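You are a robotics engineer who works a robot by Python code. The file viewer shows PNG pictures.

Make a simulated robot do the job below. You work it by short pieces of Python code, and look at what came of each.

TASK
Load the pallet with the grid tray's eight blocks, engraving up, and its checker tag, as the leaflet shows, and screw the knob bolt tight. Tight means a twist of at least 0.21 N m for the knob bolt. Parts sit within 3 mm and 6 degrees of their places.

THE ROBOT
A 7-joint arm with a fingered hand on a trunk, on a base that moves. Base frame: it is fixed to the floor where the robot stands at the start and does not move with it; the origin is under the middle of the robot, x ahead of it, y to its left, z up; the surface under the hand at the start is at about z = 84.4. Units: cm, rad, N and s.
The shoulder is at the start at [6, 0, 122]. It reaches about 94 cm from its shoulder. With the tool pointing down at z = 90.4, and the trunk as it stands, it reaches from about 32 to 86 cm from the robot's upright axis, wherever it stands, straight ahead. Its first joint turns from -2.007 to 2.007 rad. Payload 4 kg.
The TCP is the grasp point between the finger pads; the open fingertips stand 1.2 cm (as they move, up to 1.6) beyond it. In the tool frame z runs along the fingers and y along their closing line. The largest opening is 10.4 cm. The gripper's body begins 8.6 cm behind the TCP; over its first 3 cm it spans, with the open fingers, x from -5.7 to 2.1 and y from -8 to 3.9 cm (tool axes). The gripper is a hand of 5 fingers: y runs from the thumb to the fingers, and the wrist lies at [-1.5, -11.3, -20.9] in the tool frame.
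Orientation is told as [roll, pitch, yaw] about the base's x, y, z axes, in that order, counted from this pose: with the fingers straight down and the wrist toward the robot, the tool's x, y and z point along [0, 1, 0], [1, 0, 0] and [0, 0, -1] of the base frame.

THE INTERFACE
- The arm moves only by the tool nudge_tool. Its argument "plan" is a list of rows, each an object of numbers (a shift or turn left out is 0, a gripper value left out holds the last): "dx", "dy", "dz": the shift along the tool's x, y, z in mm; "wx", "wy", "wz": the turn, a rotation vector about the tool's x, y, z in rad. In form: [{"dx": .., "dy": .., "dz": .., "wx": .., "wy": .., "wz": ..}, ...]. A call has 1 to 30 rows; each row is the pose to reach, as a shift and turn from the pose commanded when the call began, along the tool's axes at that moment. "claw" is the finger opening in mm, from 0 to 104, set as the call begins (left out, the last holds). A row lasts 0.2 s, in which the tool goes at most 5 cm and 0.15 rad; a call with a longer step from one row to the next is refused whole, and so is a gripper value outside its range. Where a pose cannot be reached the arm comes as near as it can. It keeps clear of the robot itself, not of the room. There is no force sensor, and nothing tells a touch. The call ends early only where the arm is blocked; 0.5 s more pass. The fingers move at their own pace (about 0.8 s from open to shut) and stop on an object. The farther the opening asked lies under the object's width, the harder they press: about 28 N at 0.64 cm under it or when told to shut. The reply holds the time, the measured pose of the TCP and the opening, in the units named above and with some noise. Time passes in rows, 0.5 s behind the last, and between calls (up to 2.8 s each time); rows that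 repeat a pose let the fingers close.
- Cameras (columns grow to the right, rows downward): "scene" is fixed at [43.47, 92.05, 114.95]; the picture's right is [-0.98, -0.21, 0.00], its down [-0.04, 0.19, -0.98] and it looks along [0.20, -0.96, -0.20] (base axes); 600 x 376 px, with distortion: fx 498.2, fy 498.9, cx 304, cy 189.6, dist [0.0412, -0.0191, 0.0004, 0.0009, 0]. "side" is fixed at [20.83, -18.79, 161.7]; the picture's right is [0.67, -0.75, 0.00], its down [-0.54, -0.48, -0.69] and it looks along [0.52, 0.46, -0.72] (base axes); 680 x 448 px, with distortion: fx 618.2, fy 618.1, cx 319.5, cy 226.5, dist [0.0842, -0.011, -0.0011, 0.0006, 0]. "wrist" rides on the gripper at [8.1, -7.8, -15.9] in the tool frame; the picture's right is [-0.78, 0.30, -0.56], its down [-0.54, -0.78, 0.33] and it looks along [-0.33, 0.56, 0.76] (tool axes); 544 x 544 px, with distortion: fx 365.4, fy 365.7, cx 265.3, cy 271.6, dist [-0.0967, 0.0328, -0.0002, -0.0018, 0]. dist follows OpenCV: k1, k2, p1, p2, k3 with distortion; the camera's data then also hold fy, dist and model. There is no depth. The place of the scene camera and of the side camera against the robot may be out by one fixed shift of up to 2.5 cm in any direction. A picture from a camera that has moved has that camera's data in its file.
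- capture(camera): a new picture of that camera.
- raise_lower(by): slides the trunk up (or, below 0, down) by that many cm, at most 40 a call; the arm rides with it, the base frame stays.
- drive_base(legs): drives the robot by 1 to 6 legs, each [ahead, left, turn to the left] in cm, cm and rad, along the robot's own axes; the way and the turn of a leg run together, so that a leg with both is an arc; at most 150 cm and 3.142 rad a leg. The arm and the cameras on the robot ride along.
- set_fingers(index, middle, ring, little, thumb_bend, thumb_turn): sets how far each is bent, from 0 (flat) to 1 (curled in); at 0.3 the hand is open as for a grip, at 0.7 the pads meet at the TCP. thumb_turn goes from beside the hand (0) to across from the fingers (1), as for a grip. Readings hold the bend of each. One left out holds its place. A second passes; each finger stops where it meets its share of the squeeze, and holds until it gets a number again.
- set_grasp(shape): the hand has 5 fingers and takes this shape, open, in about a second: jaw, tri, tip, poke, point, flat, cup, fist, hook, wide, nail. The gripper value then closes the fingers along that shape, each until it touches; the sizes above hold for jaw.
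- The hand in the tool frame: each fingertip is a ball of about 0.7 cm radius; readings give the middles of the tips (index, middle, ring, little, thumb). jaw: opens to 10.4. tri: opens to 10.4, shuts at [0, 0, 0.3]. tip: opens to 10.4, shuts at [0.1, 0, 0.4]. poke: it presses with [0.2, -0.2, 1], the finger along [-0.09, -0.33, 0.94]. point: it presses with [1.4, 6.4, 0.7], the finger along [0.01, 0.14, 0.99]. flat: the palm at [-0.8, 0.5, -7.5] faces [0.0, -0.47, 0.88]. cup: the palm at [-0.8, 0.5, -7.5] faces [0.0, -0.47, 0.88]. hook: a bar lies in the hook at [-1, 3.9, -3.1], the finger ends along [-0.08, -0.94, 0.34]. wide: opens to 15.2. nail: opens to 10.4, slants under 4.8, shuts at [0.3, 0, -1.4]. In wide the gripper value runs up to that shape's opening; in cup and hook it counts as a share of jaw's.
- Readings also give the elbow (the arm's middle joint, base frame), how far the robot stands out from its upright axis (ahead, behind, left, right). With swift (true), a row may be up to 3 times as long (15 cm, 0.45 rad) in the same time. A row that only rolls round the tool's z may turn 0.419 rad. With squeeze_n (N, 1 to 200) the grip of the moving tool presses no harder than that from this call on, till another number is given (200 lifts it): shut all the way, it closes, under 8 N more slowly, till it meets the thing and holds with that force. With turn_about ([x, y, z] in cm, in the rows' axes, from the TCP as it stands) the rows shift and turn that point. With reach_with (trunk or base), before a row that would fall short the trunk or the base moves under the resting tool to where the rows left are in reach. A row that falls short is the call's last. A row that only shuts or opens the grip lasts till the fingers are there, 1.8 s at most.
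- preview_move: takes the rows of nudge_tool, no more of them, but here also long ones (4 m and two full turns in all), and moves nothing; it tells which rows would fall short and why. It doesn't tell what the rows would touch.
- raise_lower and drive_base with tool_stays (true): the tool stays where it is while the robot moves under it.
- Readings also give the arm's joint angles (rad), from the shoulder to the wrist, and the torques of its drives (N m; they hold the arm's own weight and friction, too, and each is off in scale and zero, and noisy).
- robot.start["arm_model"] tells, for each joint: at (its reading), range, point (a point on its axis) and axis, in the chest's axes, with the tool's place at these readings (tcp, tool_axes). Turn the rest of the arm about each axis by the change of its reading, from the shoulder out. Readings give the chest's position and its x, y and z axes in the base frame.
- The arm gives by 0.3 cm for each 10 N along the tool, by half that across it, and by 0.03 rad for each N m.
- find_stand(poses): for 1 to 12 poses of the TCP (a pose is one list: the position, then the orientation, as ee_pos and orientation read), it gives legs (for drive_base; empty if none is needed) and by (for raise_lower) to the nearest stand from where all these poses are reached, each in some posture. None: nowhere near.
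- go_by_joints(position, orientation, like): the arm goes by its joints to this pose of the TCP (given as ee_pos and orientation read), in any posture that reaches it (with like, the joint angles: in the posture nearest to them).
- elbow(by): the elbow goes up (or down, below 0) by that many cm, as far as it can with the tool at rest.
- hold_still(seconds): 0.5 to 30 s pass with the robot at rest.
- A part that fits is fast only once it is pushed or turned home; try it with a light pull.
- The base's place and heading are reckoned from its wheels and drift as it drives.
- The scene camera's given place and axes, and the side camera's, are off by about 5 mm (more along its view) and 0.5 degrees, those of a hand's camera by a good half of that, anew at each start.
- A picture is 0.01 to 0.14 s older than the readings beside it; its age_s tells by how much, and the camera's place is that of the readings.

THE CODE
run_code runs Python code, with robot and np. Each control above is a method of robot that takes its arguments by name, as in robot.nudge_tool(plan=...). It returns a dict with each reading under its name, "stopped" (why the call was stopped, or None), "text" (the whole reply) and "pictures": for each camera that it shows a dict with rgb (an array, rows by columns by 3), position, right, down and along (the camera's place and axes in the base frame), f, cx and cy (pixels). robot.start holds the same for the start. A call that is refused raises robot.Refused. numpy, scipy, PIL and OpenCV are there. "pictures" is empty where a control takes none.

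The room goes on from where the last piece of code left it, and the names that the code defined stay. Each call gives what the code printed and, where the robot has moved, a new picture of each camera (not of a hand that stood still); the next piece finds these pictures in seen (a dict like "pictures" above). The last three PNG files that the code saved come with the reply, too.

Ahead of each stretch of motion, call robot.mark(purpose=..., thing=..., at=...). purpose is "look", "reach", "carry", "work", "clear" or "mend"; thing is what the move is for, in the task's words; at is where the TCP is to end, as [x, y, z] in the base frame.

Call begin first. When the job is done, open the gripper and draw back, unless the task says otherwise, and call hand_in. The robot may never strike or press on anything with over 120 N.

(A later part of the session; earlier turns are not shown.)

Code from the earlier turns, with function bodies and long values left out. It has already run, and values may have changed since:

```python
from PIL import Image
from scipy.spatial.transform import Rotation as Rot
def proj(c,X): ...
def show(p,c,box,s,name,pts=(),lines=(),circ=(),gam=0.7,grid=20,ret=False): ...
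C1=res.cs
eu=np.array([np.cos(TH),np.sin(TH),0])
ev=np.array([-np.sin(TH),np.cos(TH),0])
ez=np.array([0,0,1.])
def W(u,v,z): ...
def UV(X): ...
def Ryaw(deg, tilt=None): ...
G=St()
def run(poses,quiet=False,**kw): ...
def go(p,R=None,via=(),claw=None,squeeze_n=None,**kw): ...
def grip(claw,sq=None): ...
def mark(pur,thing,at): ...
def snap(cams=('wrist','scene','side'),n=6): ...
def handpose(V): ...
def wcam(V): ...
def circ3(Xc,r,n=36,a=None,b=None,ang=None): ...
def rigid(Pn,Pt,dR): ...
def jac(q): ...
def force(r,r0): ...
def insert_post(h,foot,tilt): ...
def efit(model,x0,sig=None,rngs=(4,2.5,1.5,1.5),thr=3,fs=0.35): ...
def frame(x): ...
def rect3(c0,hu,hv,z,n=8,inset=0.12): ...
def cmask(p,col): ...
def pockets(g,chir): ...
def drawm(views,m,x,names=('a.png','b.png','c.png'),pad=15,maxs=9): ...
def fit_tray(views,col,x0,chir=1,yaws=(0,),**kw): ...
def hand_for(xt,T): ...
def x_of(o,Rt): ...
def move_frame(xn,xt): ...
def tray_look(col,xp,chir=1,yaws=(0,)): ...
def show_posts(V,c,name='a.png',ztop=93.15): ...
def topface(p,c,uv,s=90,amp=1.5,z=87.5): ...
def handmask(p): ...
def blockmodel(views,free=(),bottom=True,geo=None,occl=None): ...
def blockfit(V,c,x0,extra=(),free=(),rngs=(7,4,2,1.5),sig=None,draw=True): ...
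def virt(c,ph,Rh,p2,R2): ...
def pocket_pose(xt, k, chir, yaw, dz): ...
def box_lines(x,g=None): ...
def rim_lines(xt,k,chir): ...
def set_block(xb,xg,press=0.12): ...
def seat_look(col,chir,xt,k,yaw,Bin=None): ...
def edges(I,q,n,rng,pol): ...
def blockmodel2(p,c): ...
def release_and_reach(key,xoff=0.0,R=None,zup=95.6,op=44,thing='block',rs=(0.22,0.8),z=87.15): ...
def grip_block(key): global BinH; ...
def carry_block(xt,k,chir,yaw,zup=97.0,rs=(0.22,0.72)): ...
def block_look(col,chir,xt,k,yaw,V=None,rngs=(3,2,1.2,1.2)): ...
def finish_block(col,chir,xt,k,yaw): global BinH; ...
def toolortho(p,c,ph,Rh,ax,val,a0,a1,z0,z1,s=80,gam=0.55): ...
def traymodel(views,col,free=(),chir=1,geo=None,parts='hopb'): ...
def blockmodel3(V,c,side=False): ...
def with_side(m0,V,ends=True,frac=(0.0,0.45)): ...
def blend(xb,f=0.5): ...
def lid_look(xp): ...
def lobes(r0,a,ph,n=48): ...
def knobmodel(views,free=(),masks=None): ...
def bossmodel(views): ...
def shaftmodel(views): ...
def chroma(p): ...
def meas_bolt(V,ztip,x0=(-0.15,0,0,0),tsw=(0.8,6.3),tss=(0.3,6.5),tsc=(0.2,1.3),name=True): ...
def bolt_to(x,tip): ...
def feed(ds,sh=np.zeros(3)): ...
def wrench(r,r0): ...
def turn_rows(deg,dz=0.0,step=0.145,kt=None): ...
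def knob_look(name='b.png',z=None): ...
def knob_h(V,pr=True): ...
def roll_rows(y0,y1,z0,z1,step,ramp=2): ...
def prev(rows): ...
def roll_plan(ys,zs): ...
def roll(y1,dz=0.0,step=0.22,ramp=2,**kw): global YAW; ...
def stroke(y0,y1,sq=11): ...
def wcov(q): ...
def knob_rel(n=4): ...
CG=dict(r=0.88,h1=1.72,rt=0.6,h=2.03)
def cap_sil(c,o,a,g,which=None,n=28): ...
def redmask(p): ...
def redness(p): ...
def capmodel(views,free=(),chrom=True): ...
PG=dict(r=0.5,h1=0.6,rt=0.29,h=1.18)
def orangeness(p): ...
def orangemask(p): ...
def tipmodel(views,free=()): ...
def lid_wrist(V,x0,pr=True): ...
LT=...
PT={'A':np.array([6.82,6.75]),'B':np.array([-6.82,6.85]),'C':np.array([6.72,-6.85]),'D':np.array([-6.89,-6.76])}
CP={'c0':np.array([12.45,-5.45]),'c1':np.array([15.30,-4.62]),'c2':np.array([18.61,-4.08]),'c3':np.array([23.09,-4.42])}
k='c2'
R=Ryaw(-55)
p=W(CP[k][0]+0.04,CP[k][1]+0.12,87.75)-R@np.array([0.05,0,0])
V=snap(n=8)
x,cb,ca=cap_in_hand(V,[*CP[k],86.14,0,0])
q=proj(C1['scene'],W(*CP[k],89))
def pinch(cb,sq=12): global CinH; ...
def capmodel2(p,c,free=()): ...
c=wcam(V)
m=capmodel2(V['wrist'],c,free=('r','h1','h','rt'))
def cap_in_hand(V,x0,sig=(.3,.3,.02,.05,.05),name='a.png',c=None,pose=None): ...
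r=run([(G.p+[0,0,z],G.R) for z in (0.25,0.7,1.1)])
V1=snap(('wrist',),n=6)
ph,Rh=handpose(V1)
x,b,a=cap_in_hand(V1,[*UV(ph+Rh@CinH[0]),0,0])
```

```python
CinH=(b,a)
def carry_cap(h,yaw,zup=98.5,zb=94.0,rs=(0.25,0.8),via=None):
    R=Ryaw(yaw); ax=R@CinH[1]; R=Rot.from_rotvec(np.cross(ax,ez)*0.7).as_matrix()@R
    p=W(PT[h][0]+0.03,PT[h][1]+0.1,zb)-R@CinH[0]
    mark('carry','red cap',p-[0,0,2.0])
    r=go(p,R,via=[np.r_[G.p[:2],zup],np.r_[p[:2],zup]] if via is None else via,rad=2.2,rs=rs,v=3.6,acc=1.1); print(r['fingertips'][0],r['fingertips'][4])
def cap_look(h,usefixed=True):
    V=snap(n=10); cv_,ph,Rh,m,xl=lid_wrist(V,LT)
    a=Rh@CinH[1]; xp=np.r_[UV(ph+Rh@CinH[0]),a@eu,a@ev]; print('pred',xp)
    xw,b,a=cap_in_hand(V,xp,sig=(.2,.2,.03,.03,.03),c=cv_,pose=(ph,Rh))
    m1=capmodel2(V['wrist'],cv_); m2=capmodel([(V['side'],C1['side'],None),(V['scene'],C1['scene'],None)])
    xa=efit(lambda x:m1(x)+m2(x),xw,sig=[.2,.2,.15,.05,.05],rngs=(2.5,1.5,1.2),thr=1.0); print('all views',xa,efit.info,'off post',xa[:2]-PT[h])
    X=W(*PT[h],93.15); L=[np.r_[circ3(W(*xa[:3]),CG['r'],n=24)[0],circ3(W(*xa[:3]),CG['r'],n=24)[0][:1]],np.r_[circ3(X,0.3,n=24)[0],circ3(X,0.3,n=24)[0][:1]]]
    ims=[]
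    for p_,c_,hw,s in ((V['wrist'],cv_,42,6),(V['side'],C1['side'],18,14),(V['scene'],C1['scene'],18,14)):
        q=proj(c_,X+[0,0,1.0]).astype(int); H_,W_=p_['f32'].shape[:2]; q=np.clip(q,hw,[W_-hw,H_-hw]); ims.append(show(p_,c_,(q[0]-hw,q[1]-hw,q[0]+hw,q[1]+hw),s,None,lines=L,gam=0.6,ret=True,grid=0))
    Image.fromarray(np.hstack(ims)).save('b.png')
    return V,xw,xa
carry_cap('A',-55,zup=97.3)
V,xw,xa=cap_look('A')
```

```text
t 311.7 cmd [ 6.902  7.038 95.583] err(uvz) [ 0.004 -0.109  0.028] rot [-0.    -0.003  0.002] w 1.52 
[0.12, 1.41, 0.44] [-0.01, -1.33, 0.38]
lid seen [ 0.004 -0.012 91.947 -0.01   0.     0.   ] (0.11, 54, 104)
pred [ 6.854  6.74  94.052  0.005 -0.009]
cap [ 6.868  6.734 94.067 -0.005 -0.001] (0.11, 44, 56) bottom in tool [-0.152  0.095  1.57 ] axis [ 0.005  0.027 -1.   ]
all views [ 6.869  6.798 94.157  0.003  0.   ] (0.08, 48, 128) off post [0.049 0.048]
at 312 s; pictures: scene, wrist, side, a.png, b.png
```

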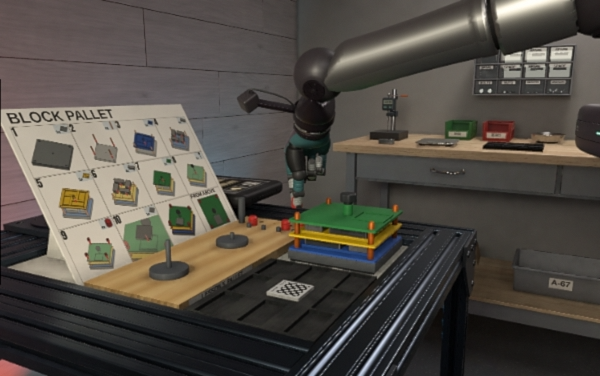

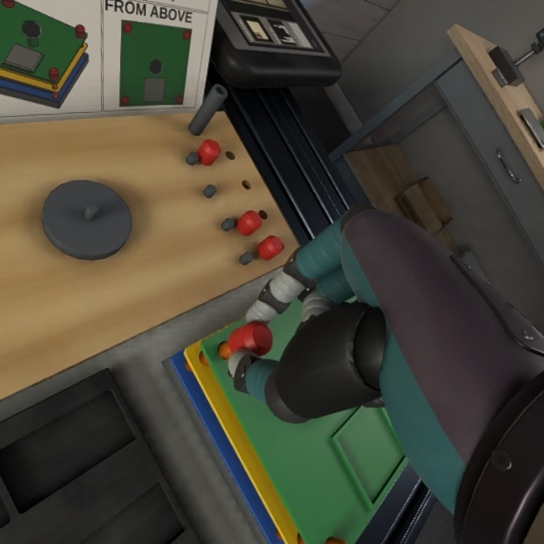

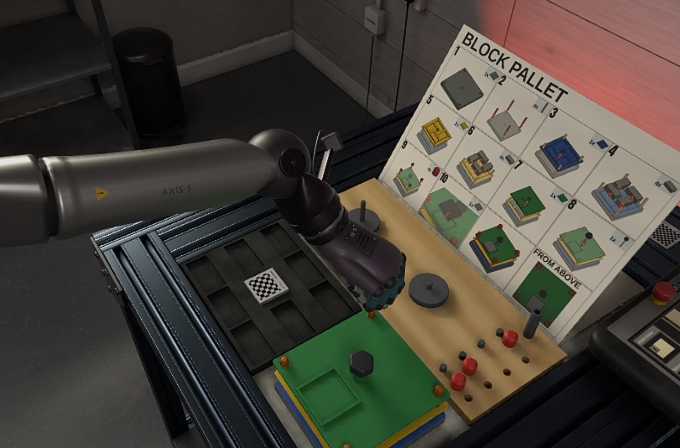

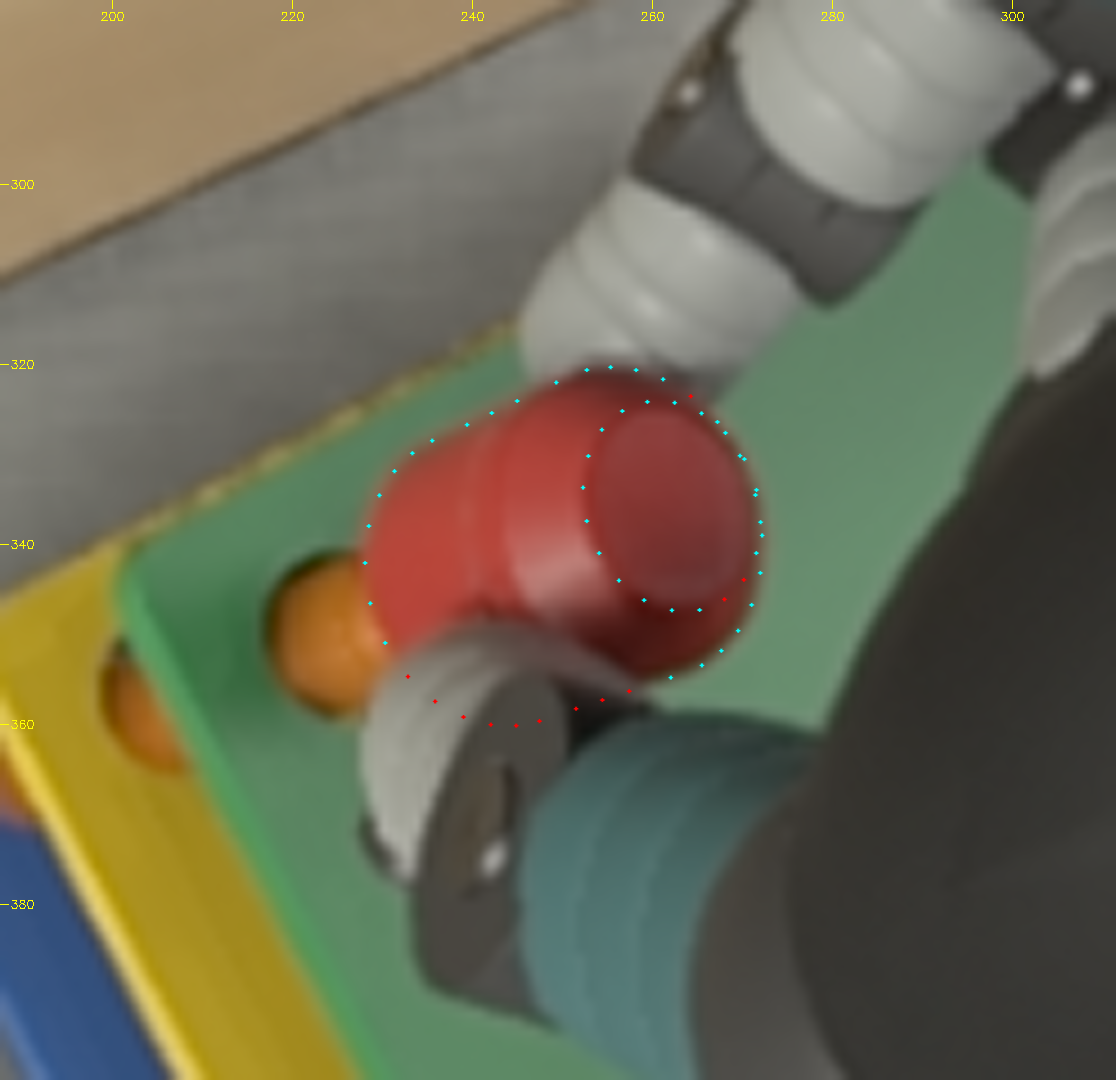

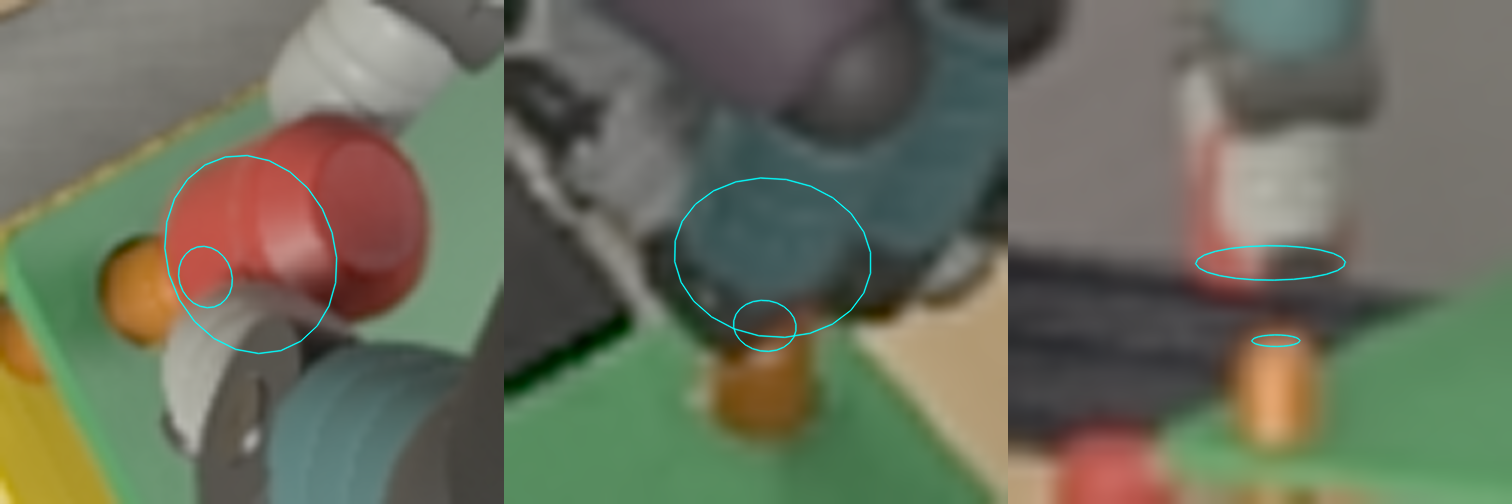

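```python
def cap_rows(x,h,zs):
    a=ez+x[3]*eu+x[4]*ev; a/=np.linalg.norm(a); dR=Rot.from_rotvec(np.cross(a,ez)*0.6).as_matrix()
    return [rigid(W(*x[:3]),W(*PT[h],z),dR) for z in zs]
def cap_state(h,name='b.png'):
    V=snap(n=8); cv_,ph,Rh,m,xl=lid_wrist(V,LT,pr=False)
    a=Rh@CinH[1]; xp=np.r_[UV(ph+Rh@CinH[0]),a@eu,a@ev]; print('pred',xp)
    x,b,a=cap_in_hand(V,np.r_[PT[h],xp[2],0,0],sig=(.02,.02,.3,.03,.03),c=cv_,pose=(ph,Rh))
    X=W(*PT[h],91.97); L=[np.r_[circ3(X,CG['r'],n=24)[0],circ3(X,CG['r'],n=24)[0][:1]]]
    ims=[]
    for p_,c_,hw,s in ((V['wrist'],cv_,42,6),(V['side'],C1['side'],18,14),(V['scene'],C1['scene'],18,14)):
        q=proj(c_,X+[0,0,1.0]).astype(int); H_,W_=p_['f32'].shape[:2]; q=np.clip(q,hw,[W_-hw,H_-hw]); ims.append(show(p_,c_,(q[0]-hw,q[1]-hw,q[0]+hw,q[1]+hw),s,None,lines=L,gam=0.6,ret=True,grid=0))
    Image.fromarray(np.hstack(ims)).save(name); return V,x
r0=G.r; xc=xw.copy(); xc[2]=94.03
rows=cap_rows(xc,'A',[93.75,93.35,93.05,92.75,92.5,92.25,92.0,91.85])
r=run(rows[:5]); print('F',force(r,r0)[0],r['fingertips'][0],r['fingertips'][4])
V,x=cap_state('A')
```

```text
t 313.2 cmd [ 6.858  7.056 94.052] err(uvz) [ 0.041 -0.101  0.026] rot [ 0.002 -0.005 -0.   ] w 1.42 
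F [ 0.235  0.031 -0.103] [0.12, 1.41, 0.44] [-0.01, -1.33, 0.38]
pred [ 6.881  6.702 92.492  0.007 -0.009]
cap [ 6.849  6.753 92.567  0.029  0.03 ] (0.09, 42, 56) bottom in tool [-0.157  0.024  1.508] axis [ 0.05   0.02  -0.999]
at 313 s; pictures: scene, wrist, side, a.png, b.png
```

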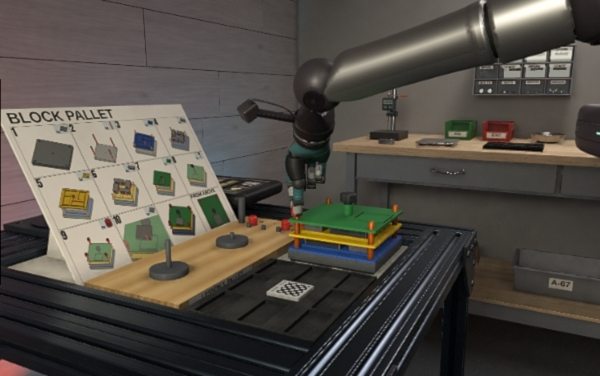

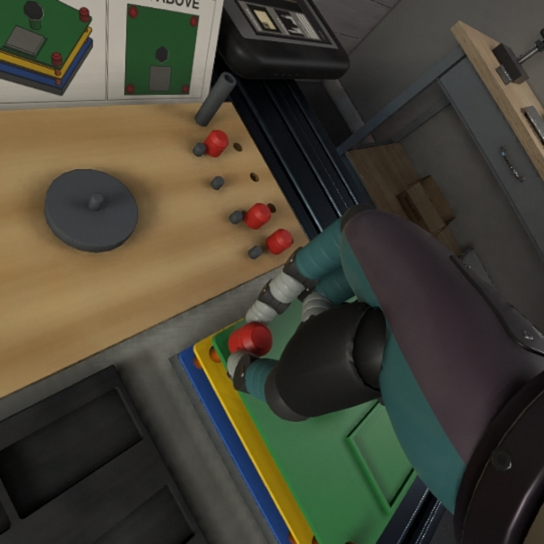

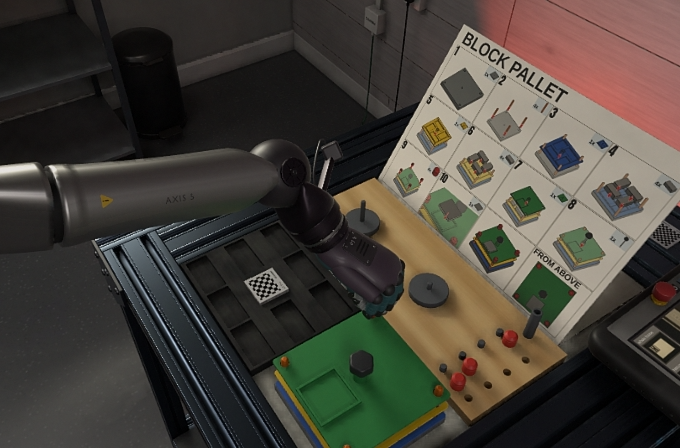

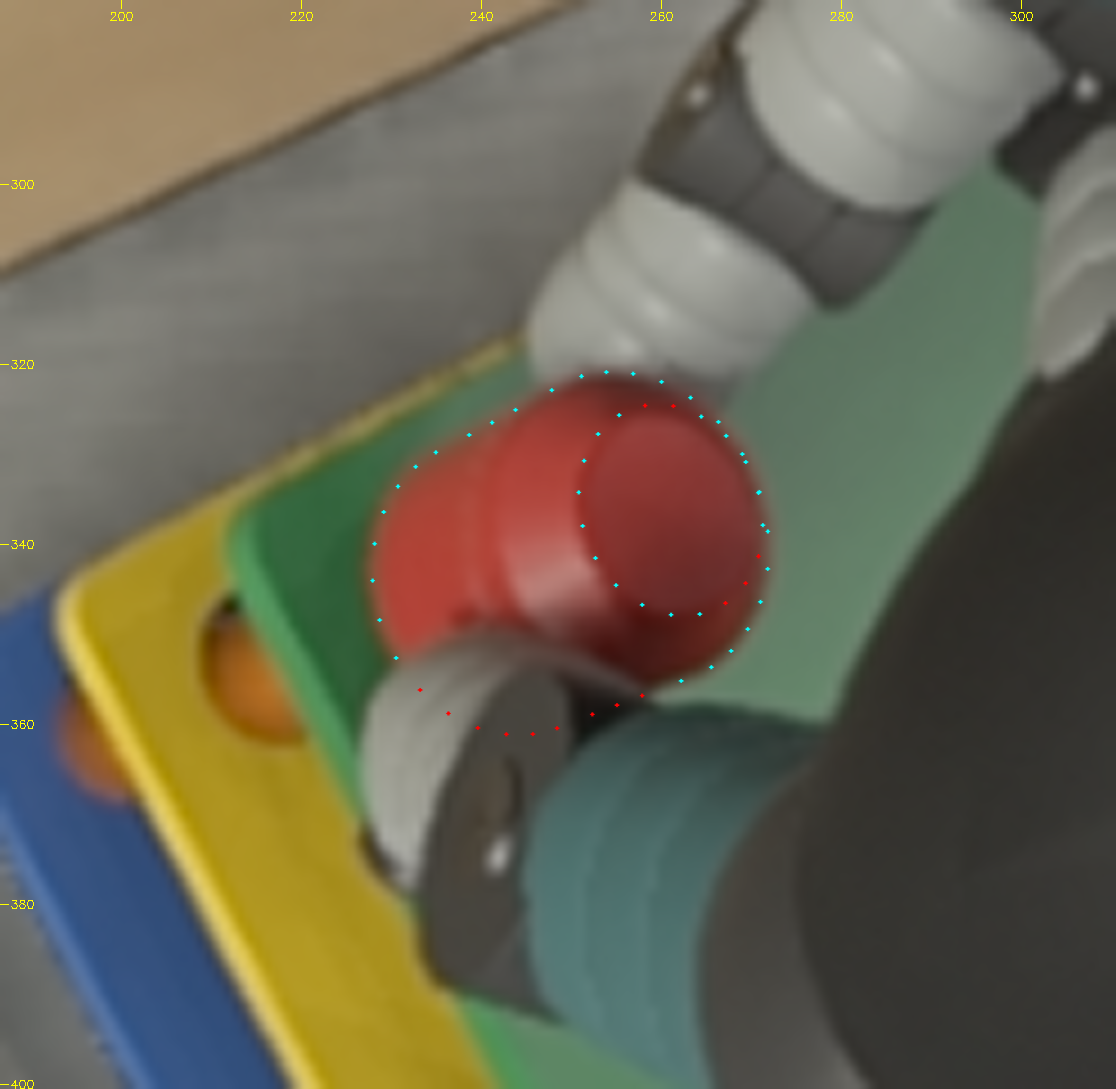

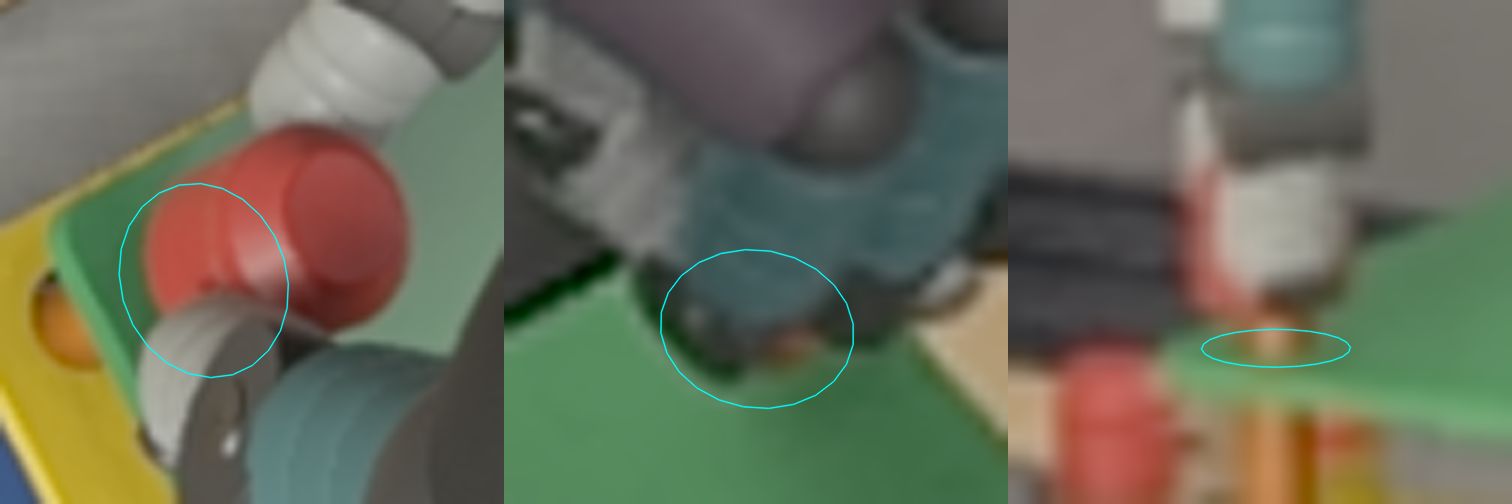

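```python
mark('work','red cap',rows[-1][0])
r=run(rows[5:7]); print('F',force(r,r0)[0],r['fingertips'][0],r['fingertips'][4])
V,x=cap_state('A','c.png')
if force(r,r0)[0][2]>-8:
    r=run([(G.p+[0,0,-0.15],G.R),(G.p+[0,0,-0.3],G.R)]); print('F',force(r,r0)[0],r['fingertips'][0],r['fingertips'][4])
    V,x=cap_state('A')
```

```text
t 313.9 cmd [ 6.858  7.056 93.552] err(uvz) [-0.119 -0.045  0.079] rot [ 0.001 -0.008  0.002] w 1.41 
F [ 0.045  0.057 -0.223] [0.12, 1.41, 0.44] [-0.01, -1.33, 0.38]
pred [ 6.842  6.744 92.079  0.004 -0.01 ]
cap [ 6.822  6.756 92.134  0.015  0.034] (0.08, 43, 56) bottom in tool [-0.169  0.062  1.529] axis [ 0.043  0.009 -0.999]
t 314.9 cmd [ 6.858  7.056 93.252] err(uvz) [ 0.023 -0.11   0.122] rot [ 0.001 -0.005  0.002] w 1.68 
F [-0.978  0.442 -1.871] [0.11, 1.41, 0.33] [0.13, -1.42, 0.36]
pred [ 6.902  6.727 91.776  0.007 -0.009]
cap [ 6.839  6.755 92.009  0.004 -0.001] (0.15, 42, 56) bottom in tool [-0.195  0.028  1.349] axis [ 0.012  0.031 -0.999]
at 315 s; pictures: scene, wrist, side, c.png, a.png, b.png
```

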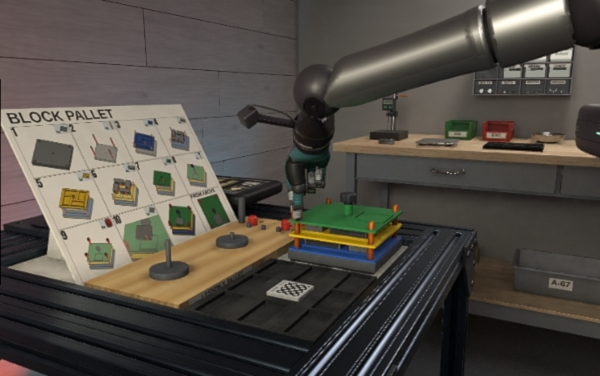

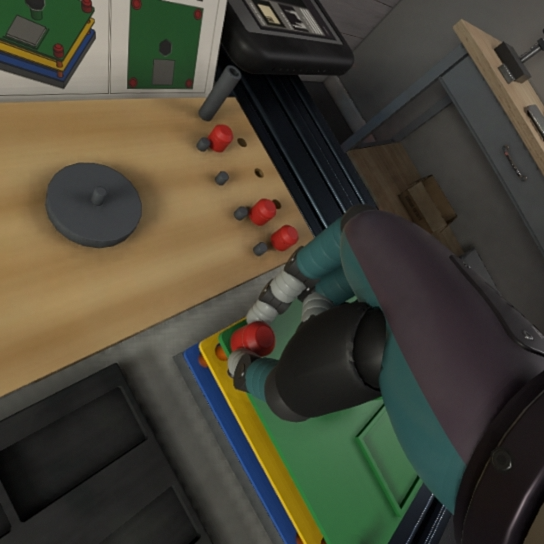

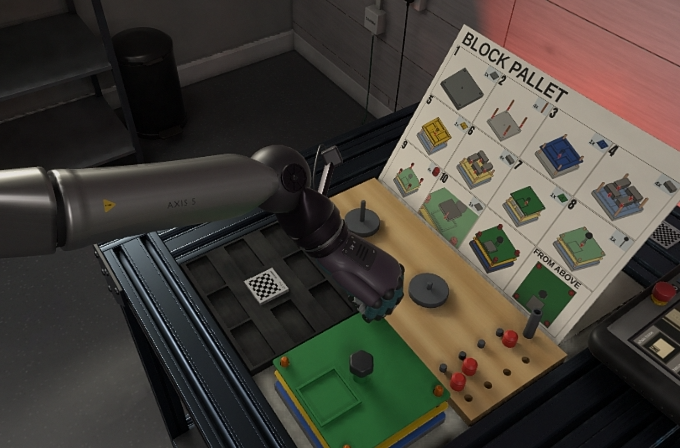

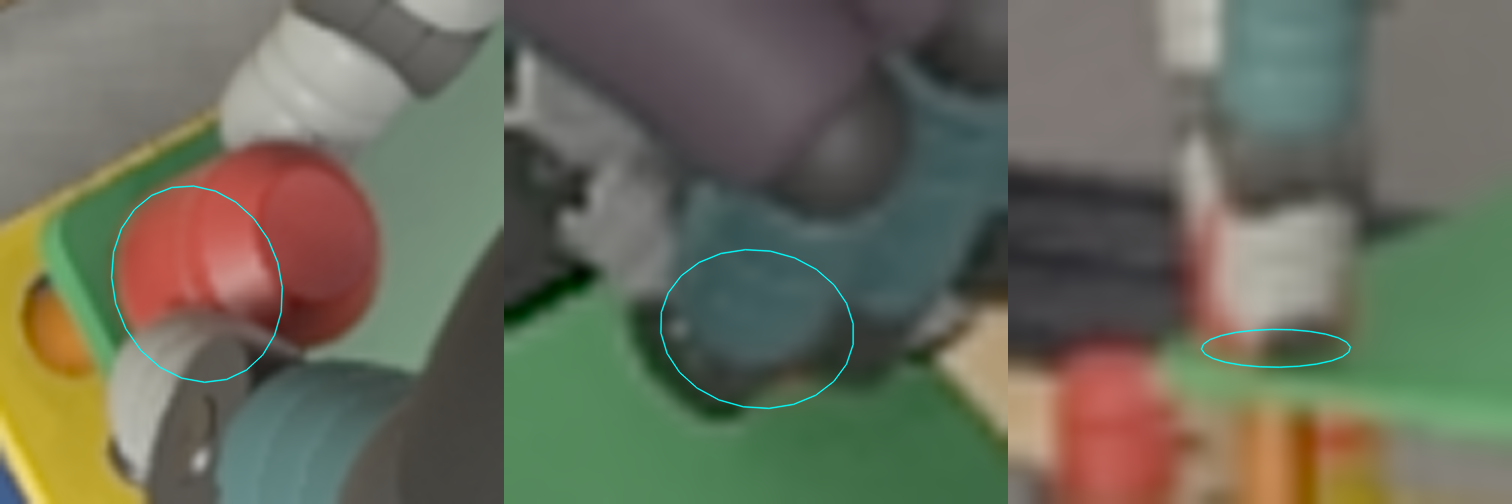

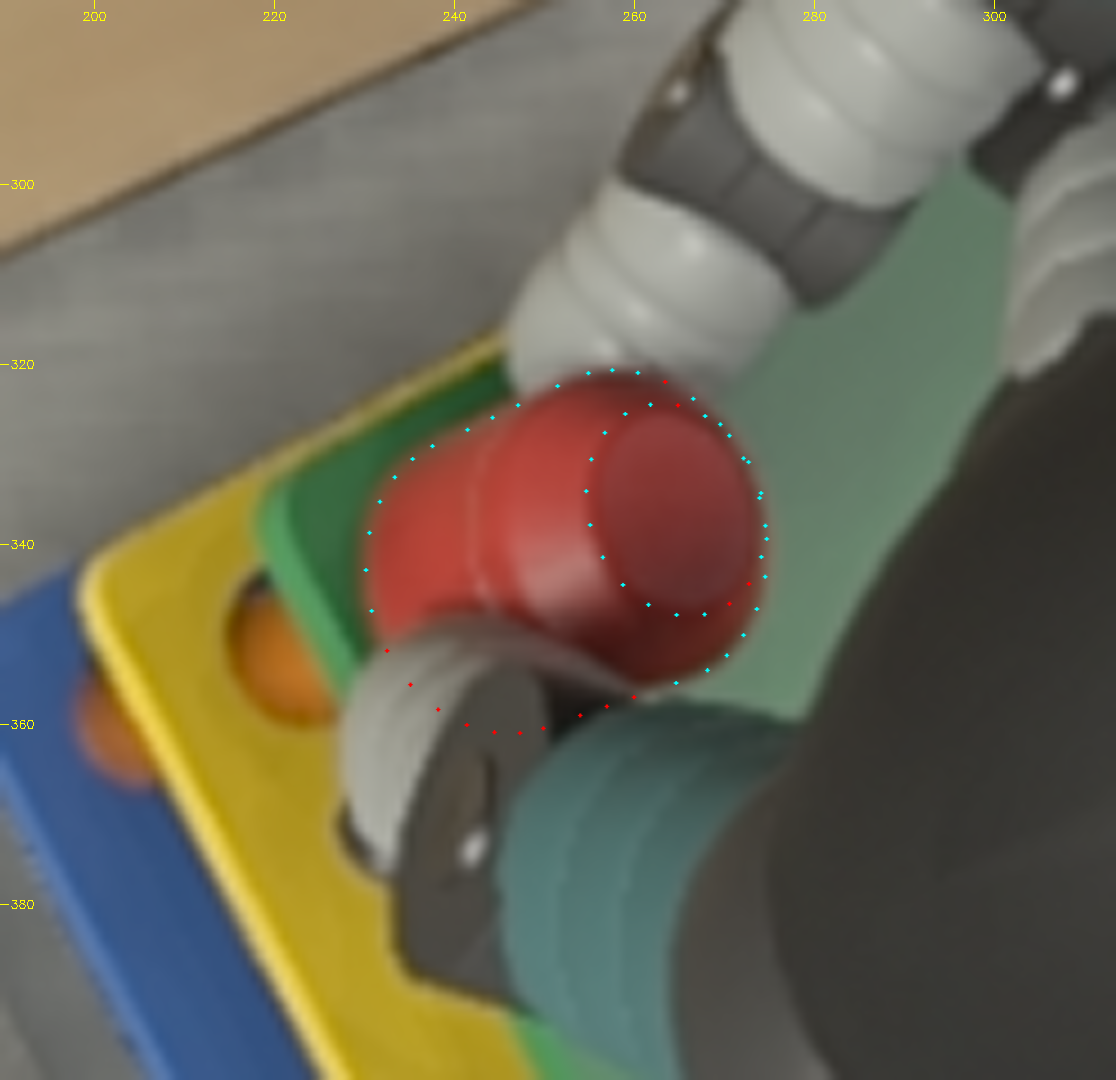

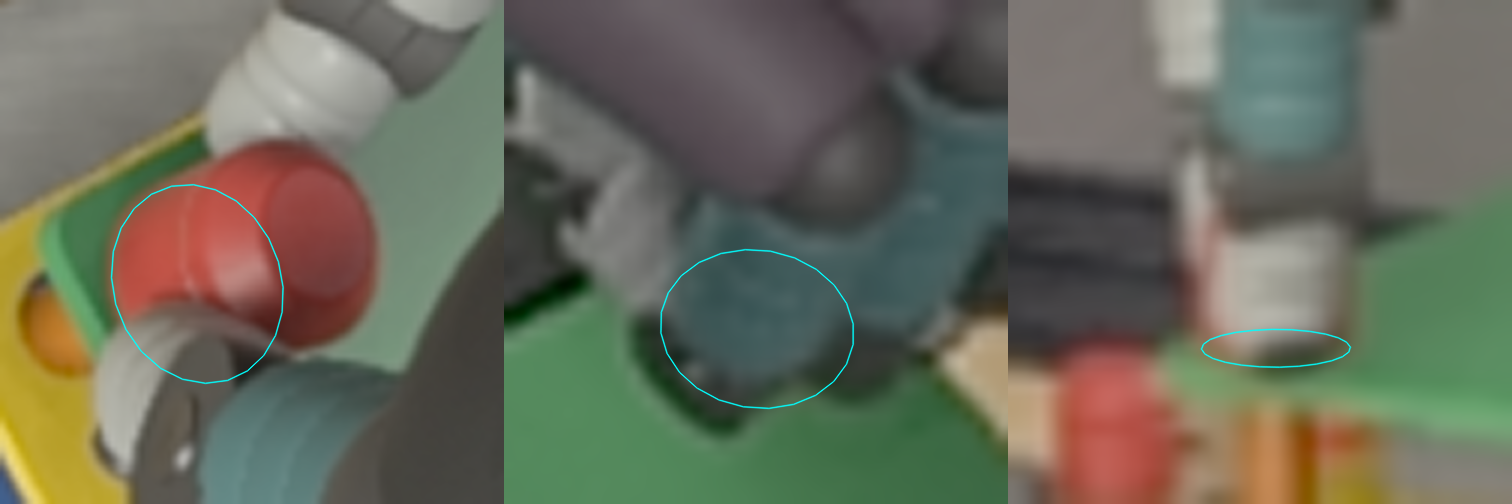

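```python
pz=G.p.copy()
r=run([(pz+[0,0,-0.15],G.R),(pz+[0,0,-0.3],G.R)],squeeze_n=20); print('F',force(r,r0)[0],r['fingertips'][0],r['fingertips'][4])
V,x=cap_state('A','c.png')
```

```text
t 315.7 cmd [ 6.858  7.056 92.952] err(uvz) [ 0.139 -0.004  0.246] rot [-0.002 -0.008  0.002] w 1.48 
F [-2.497  0.573 -6.043] [0.12, 1.35, 0.35] [-0.01, -1.22, 0.24]
pred [ 6.905  6.707 91.602  0.002 -0.007]
cap [ 6.791  6.745 92.043 -0.003  0.004] (0.1, 42, 56) bottom in tool [-0.227 -0.001  1.139] axis [ 0.011  0.028 -1.   ]
at 316 s; pictures: scene, wrist, side, a.png, c.png
```

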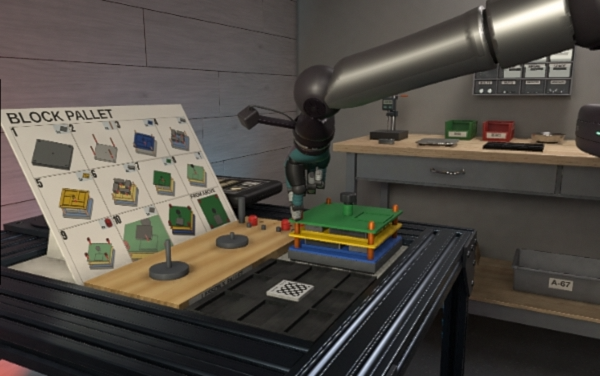

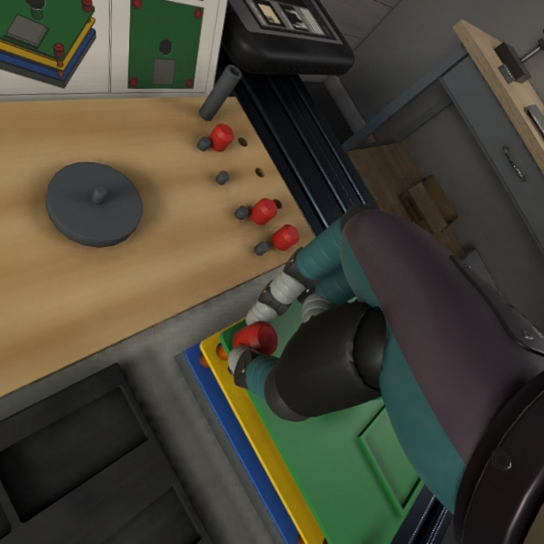

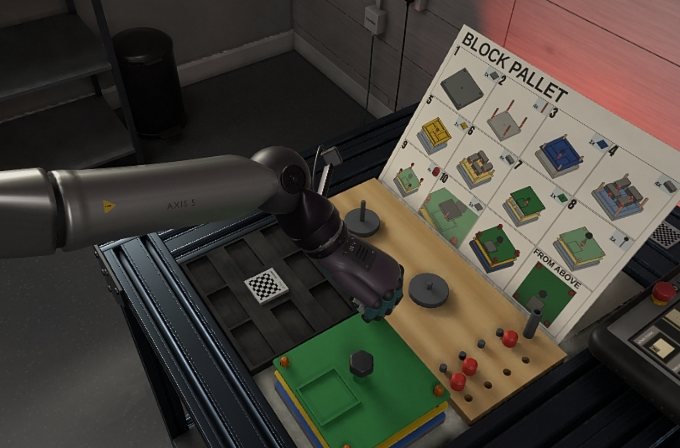

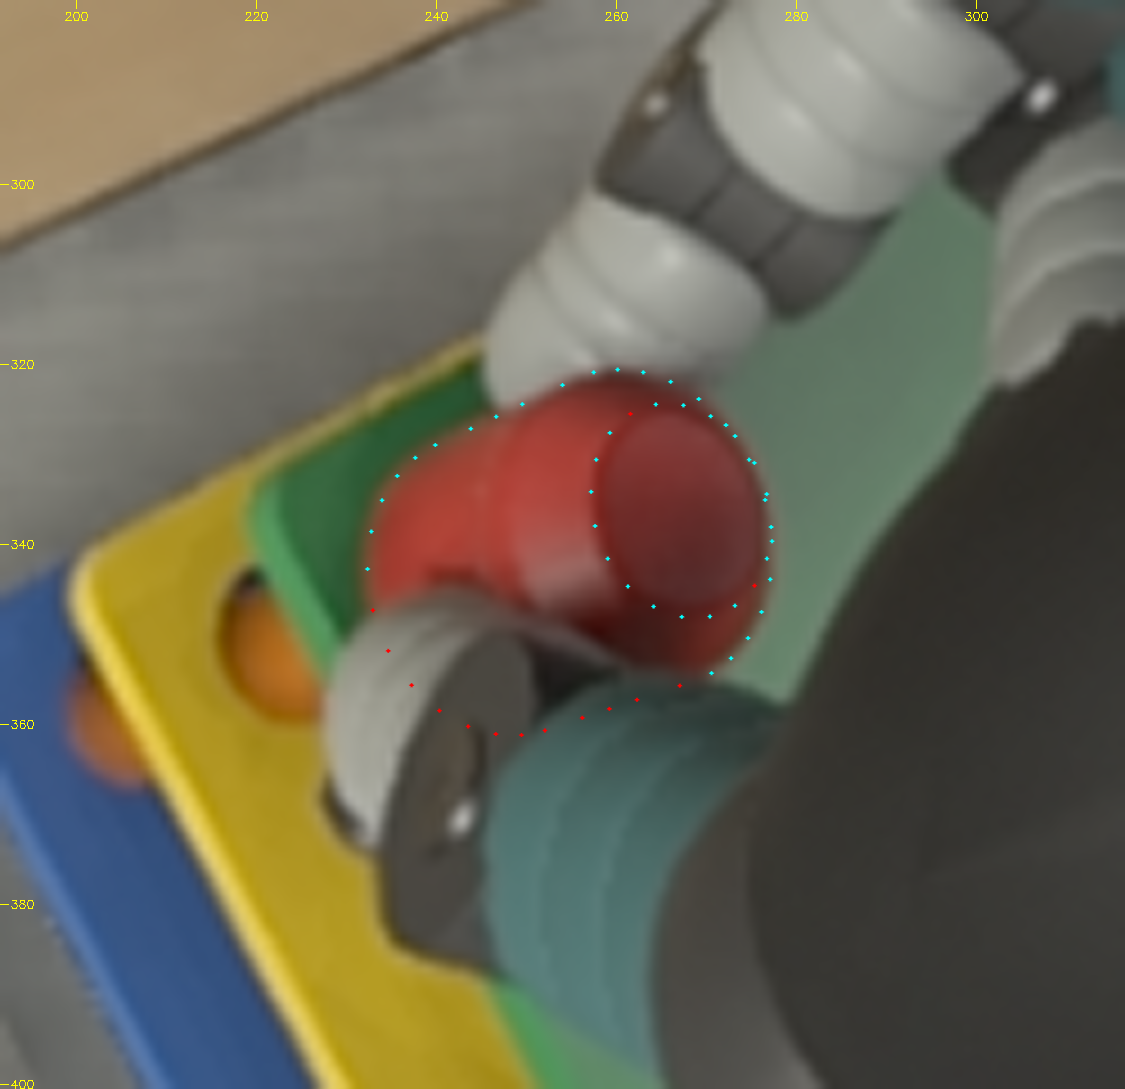

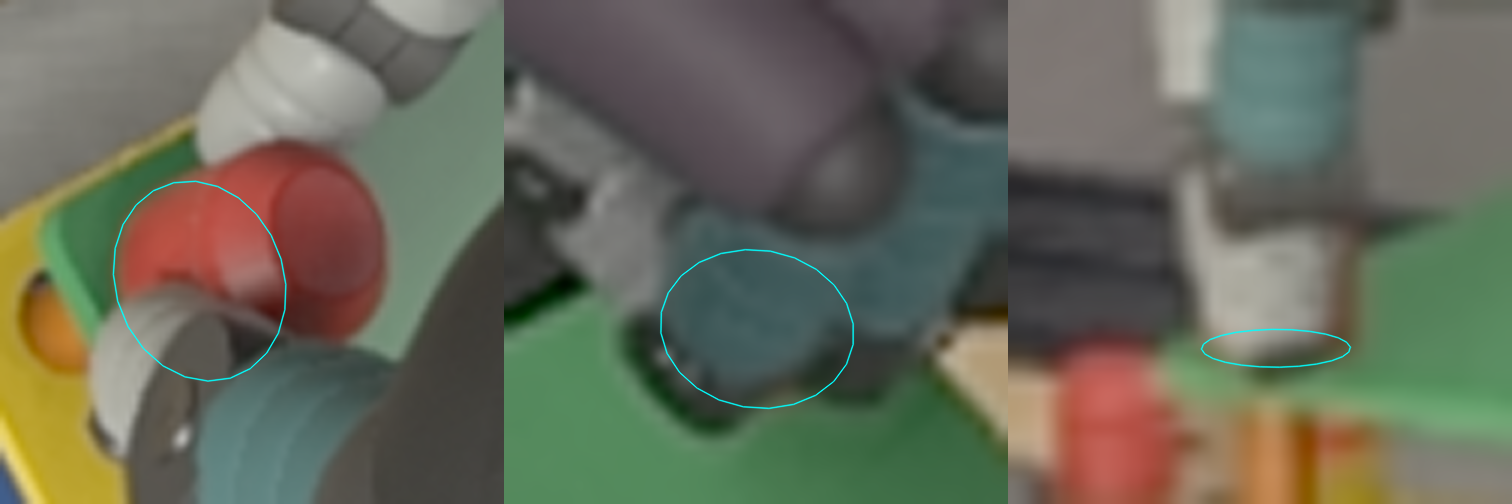

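```python
def release_reach_cap(k,yaw,z=87.72,zup=97.3,unload=0.4,rs=(0.25,0.75),xo=0.27,via=None):
    R=Ryaw(yaw); p=W(CP[k][0]+0.04,CP[k][1]+0.12,z)-R@np.array([xo,0,0])
    mark('clear','red cap',np.r_[G.p[:2],zup])
    run([(G.p+[0,0,unload*0.8],G.R),(G.p+[0,0,unload],G.R)],claw=29)
    mark('reach','red cap',p)
    r=go(p,R,via=[np.r_[G.p[:2],zup],np.r_[p[:2],zup]] if via is None else via,rad=2.0,rs=rs,v=3.6,acc=1.0); print(r['fingertips'][0],r['fingertips'][4])
    V=snap(n=8); x,cb,ca=cap_in_hand(V,[*CP[k],86.15,0,0],sig=(.3,.3,.02,.003,.003)); return V,cb
def caps_check(V,hs,name='b.png'):
    for h in hs:
        m=capmodel([(V['side'],C1['side'],None),(V['scene'],C1['scene'],None)])
        x=efit(m,[*PT[h],92.0,0,0],sig=[.2,.2,.3,.03,.03],rngs=(2.5,1.5,1.2),thr=1.0); print(h,x,efit.info,'off',x[:2]-PT[h])
    q=proj(C1['scene'],W(0,0,92)); show(V['scene'],C1['scene'],(q[0]-65,q[1]-32,q[0]+65,q[1]+30),9,name,gam=0.6)
V,cb=release_reach_cap('c3',-55,z=87.8)
caps_check(V,'A')
```

```text
t 316.7 cmd [ 6.858  7.056 93.352] err(uvz) [ 0.064 -0.145 -0.065] rot [-0.001 -0.007 -0.   ] w 3.01 
t 319.9 cmd [22.909 -4.455 87.8  ] err(uvz) [-0.067 -0.045  0.138] rot [-0.005  0.    -0.001] w 3.07 
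[0.02, 2.18, 0.41] [-0.02, -2.28, 0.27]
cap [22.863 -4.44  86.15  -0.     0.001] (0.1, 51, 56) bottom in tool [ 0.056 -0.045  1.787] axis [-0.002  0.004 -1.   ]
A [ 6.77   6.777 92.066 -0.037 -0.001] (0.13, 51, 72) off [-0.05   0.027]
at 320 s; pictures: scene, wrist, side, a.png, b.png
```

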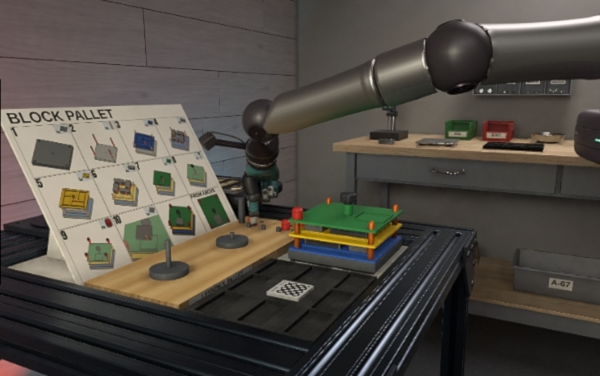

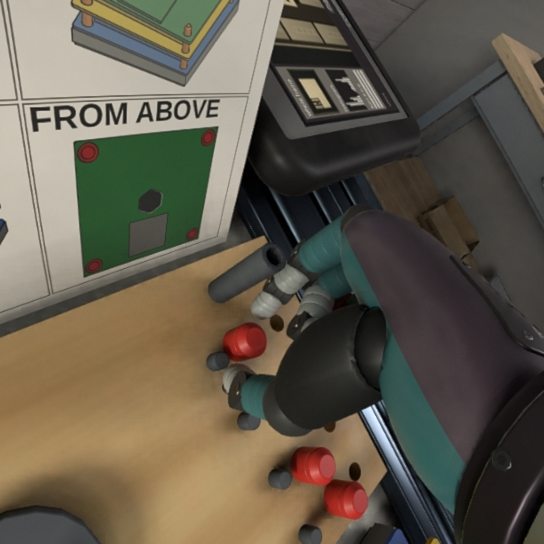

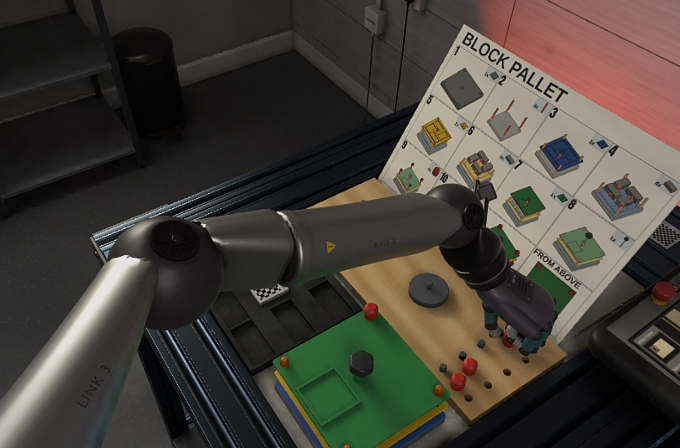

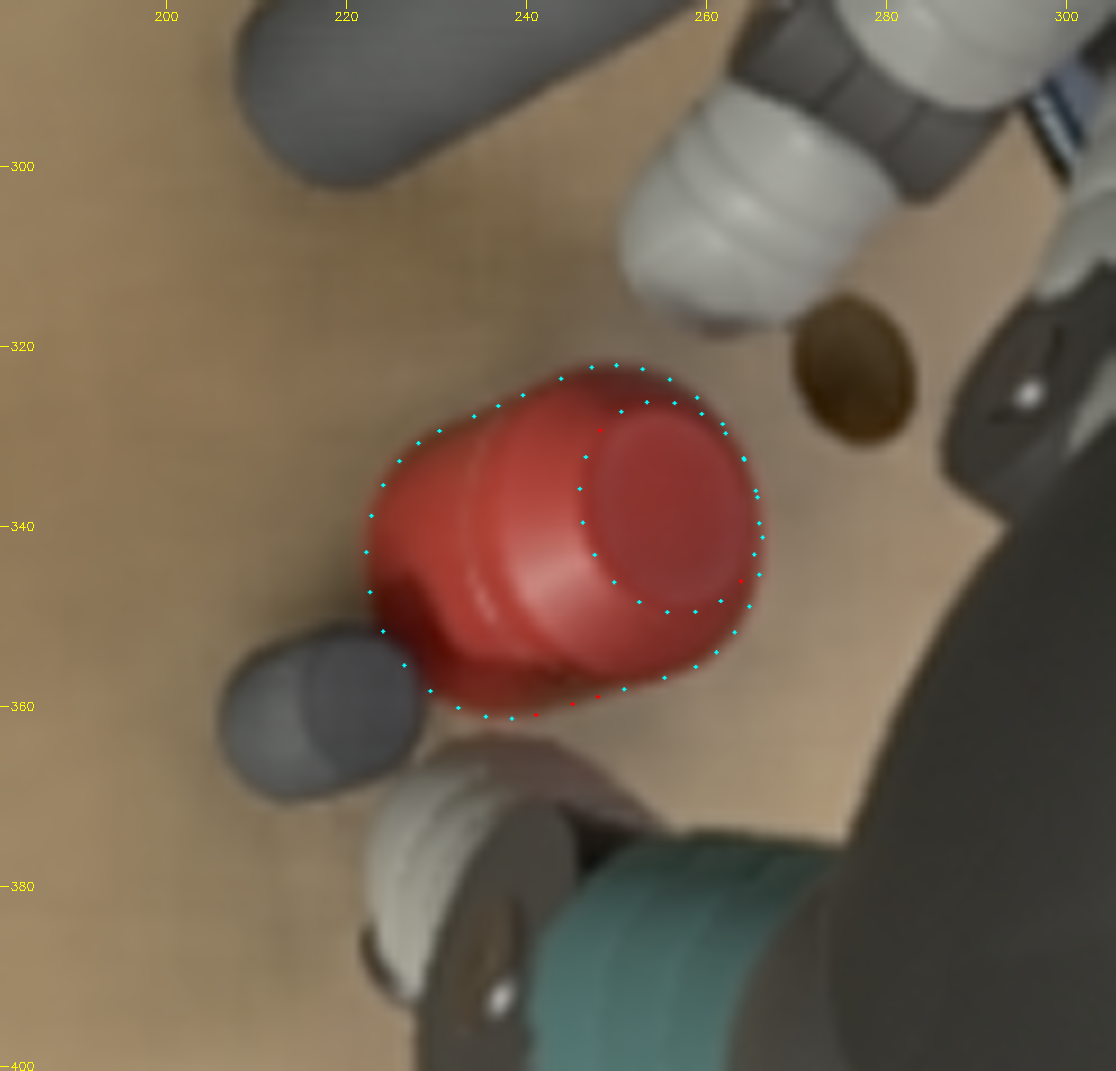

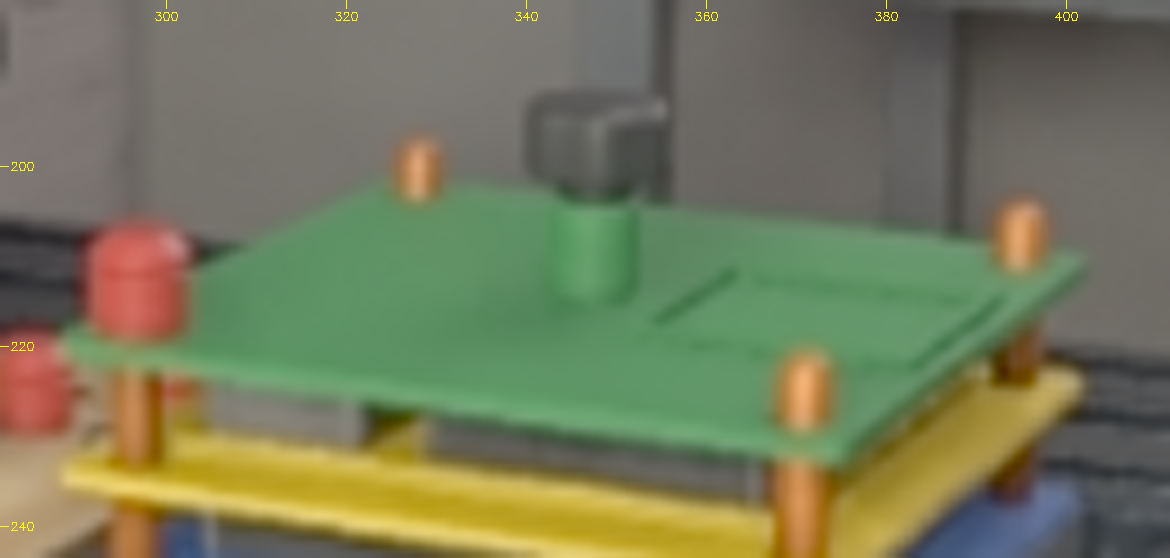

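```python
def pinch(dz=0.0,dx=0.0,sq=12):
    global CinH
    if dz or dx:
        p=G.p+G.R@np.array([dx,0,dz]); r=run([(p,G.R)]*4,claw=0,squeeze_n=sq)
    else: r=grip(0,sq)
    print(r['fingertips'][0],r['fingertips'][4])
    V=snap(('wrist',),n=6); ph,Rh=handpose(V)
    x,b,a=cap_in_hand(V,[*UV(ph+Rh@np.array([0,0,1.6]))[:2],86.15,0,0],sig=(.3,.3,.02,.03,.03)); CinH=(b,a)
pinch(dz=0.12)
```

```text
t 321.2 cmd [22.909 -4.455 87.68 ] err(uvz) [-0.032  0.016  0.041] rot [-0.004  0.    -0.001] w 1.7 
[0.11, 1.15, 0.35] [-0.02, -1.58, 0.3]
cap [22.918 -4.215 86.149 -0.011 -0.002] (0.16, 44, 56) bottom in tool [ 0.164 -0.165  1.57 ] axis [-0.013 -0.001 -1.   ]
at 321 s; pictures: scene, wrist, side, a.png
```

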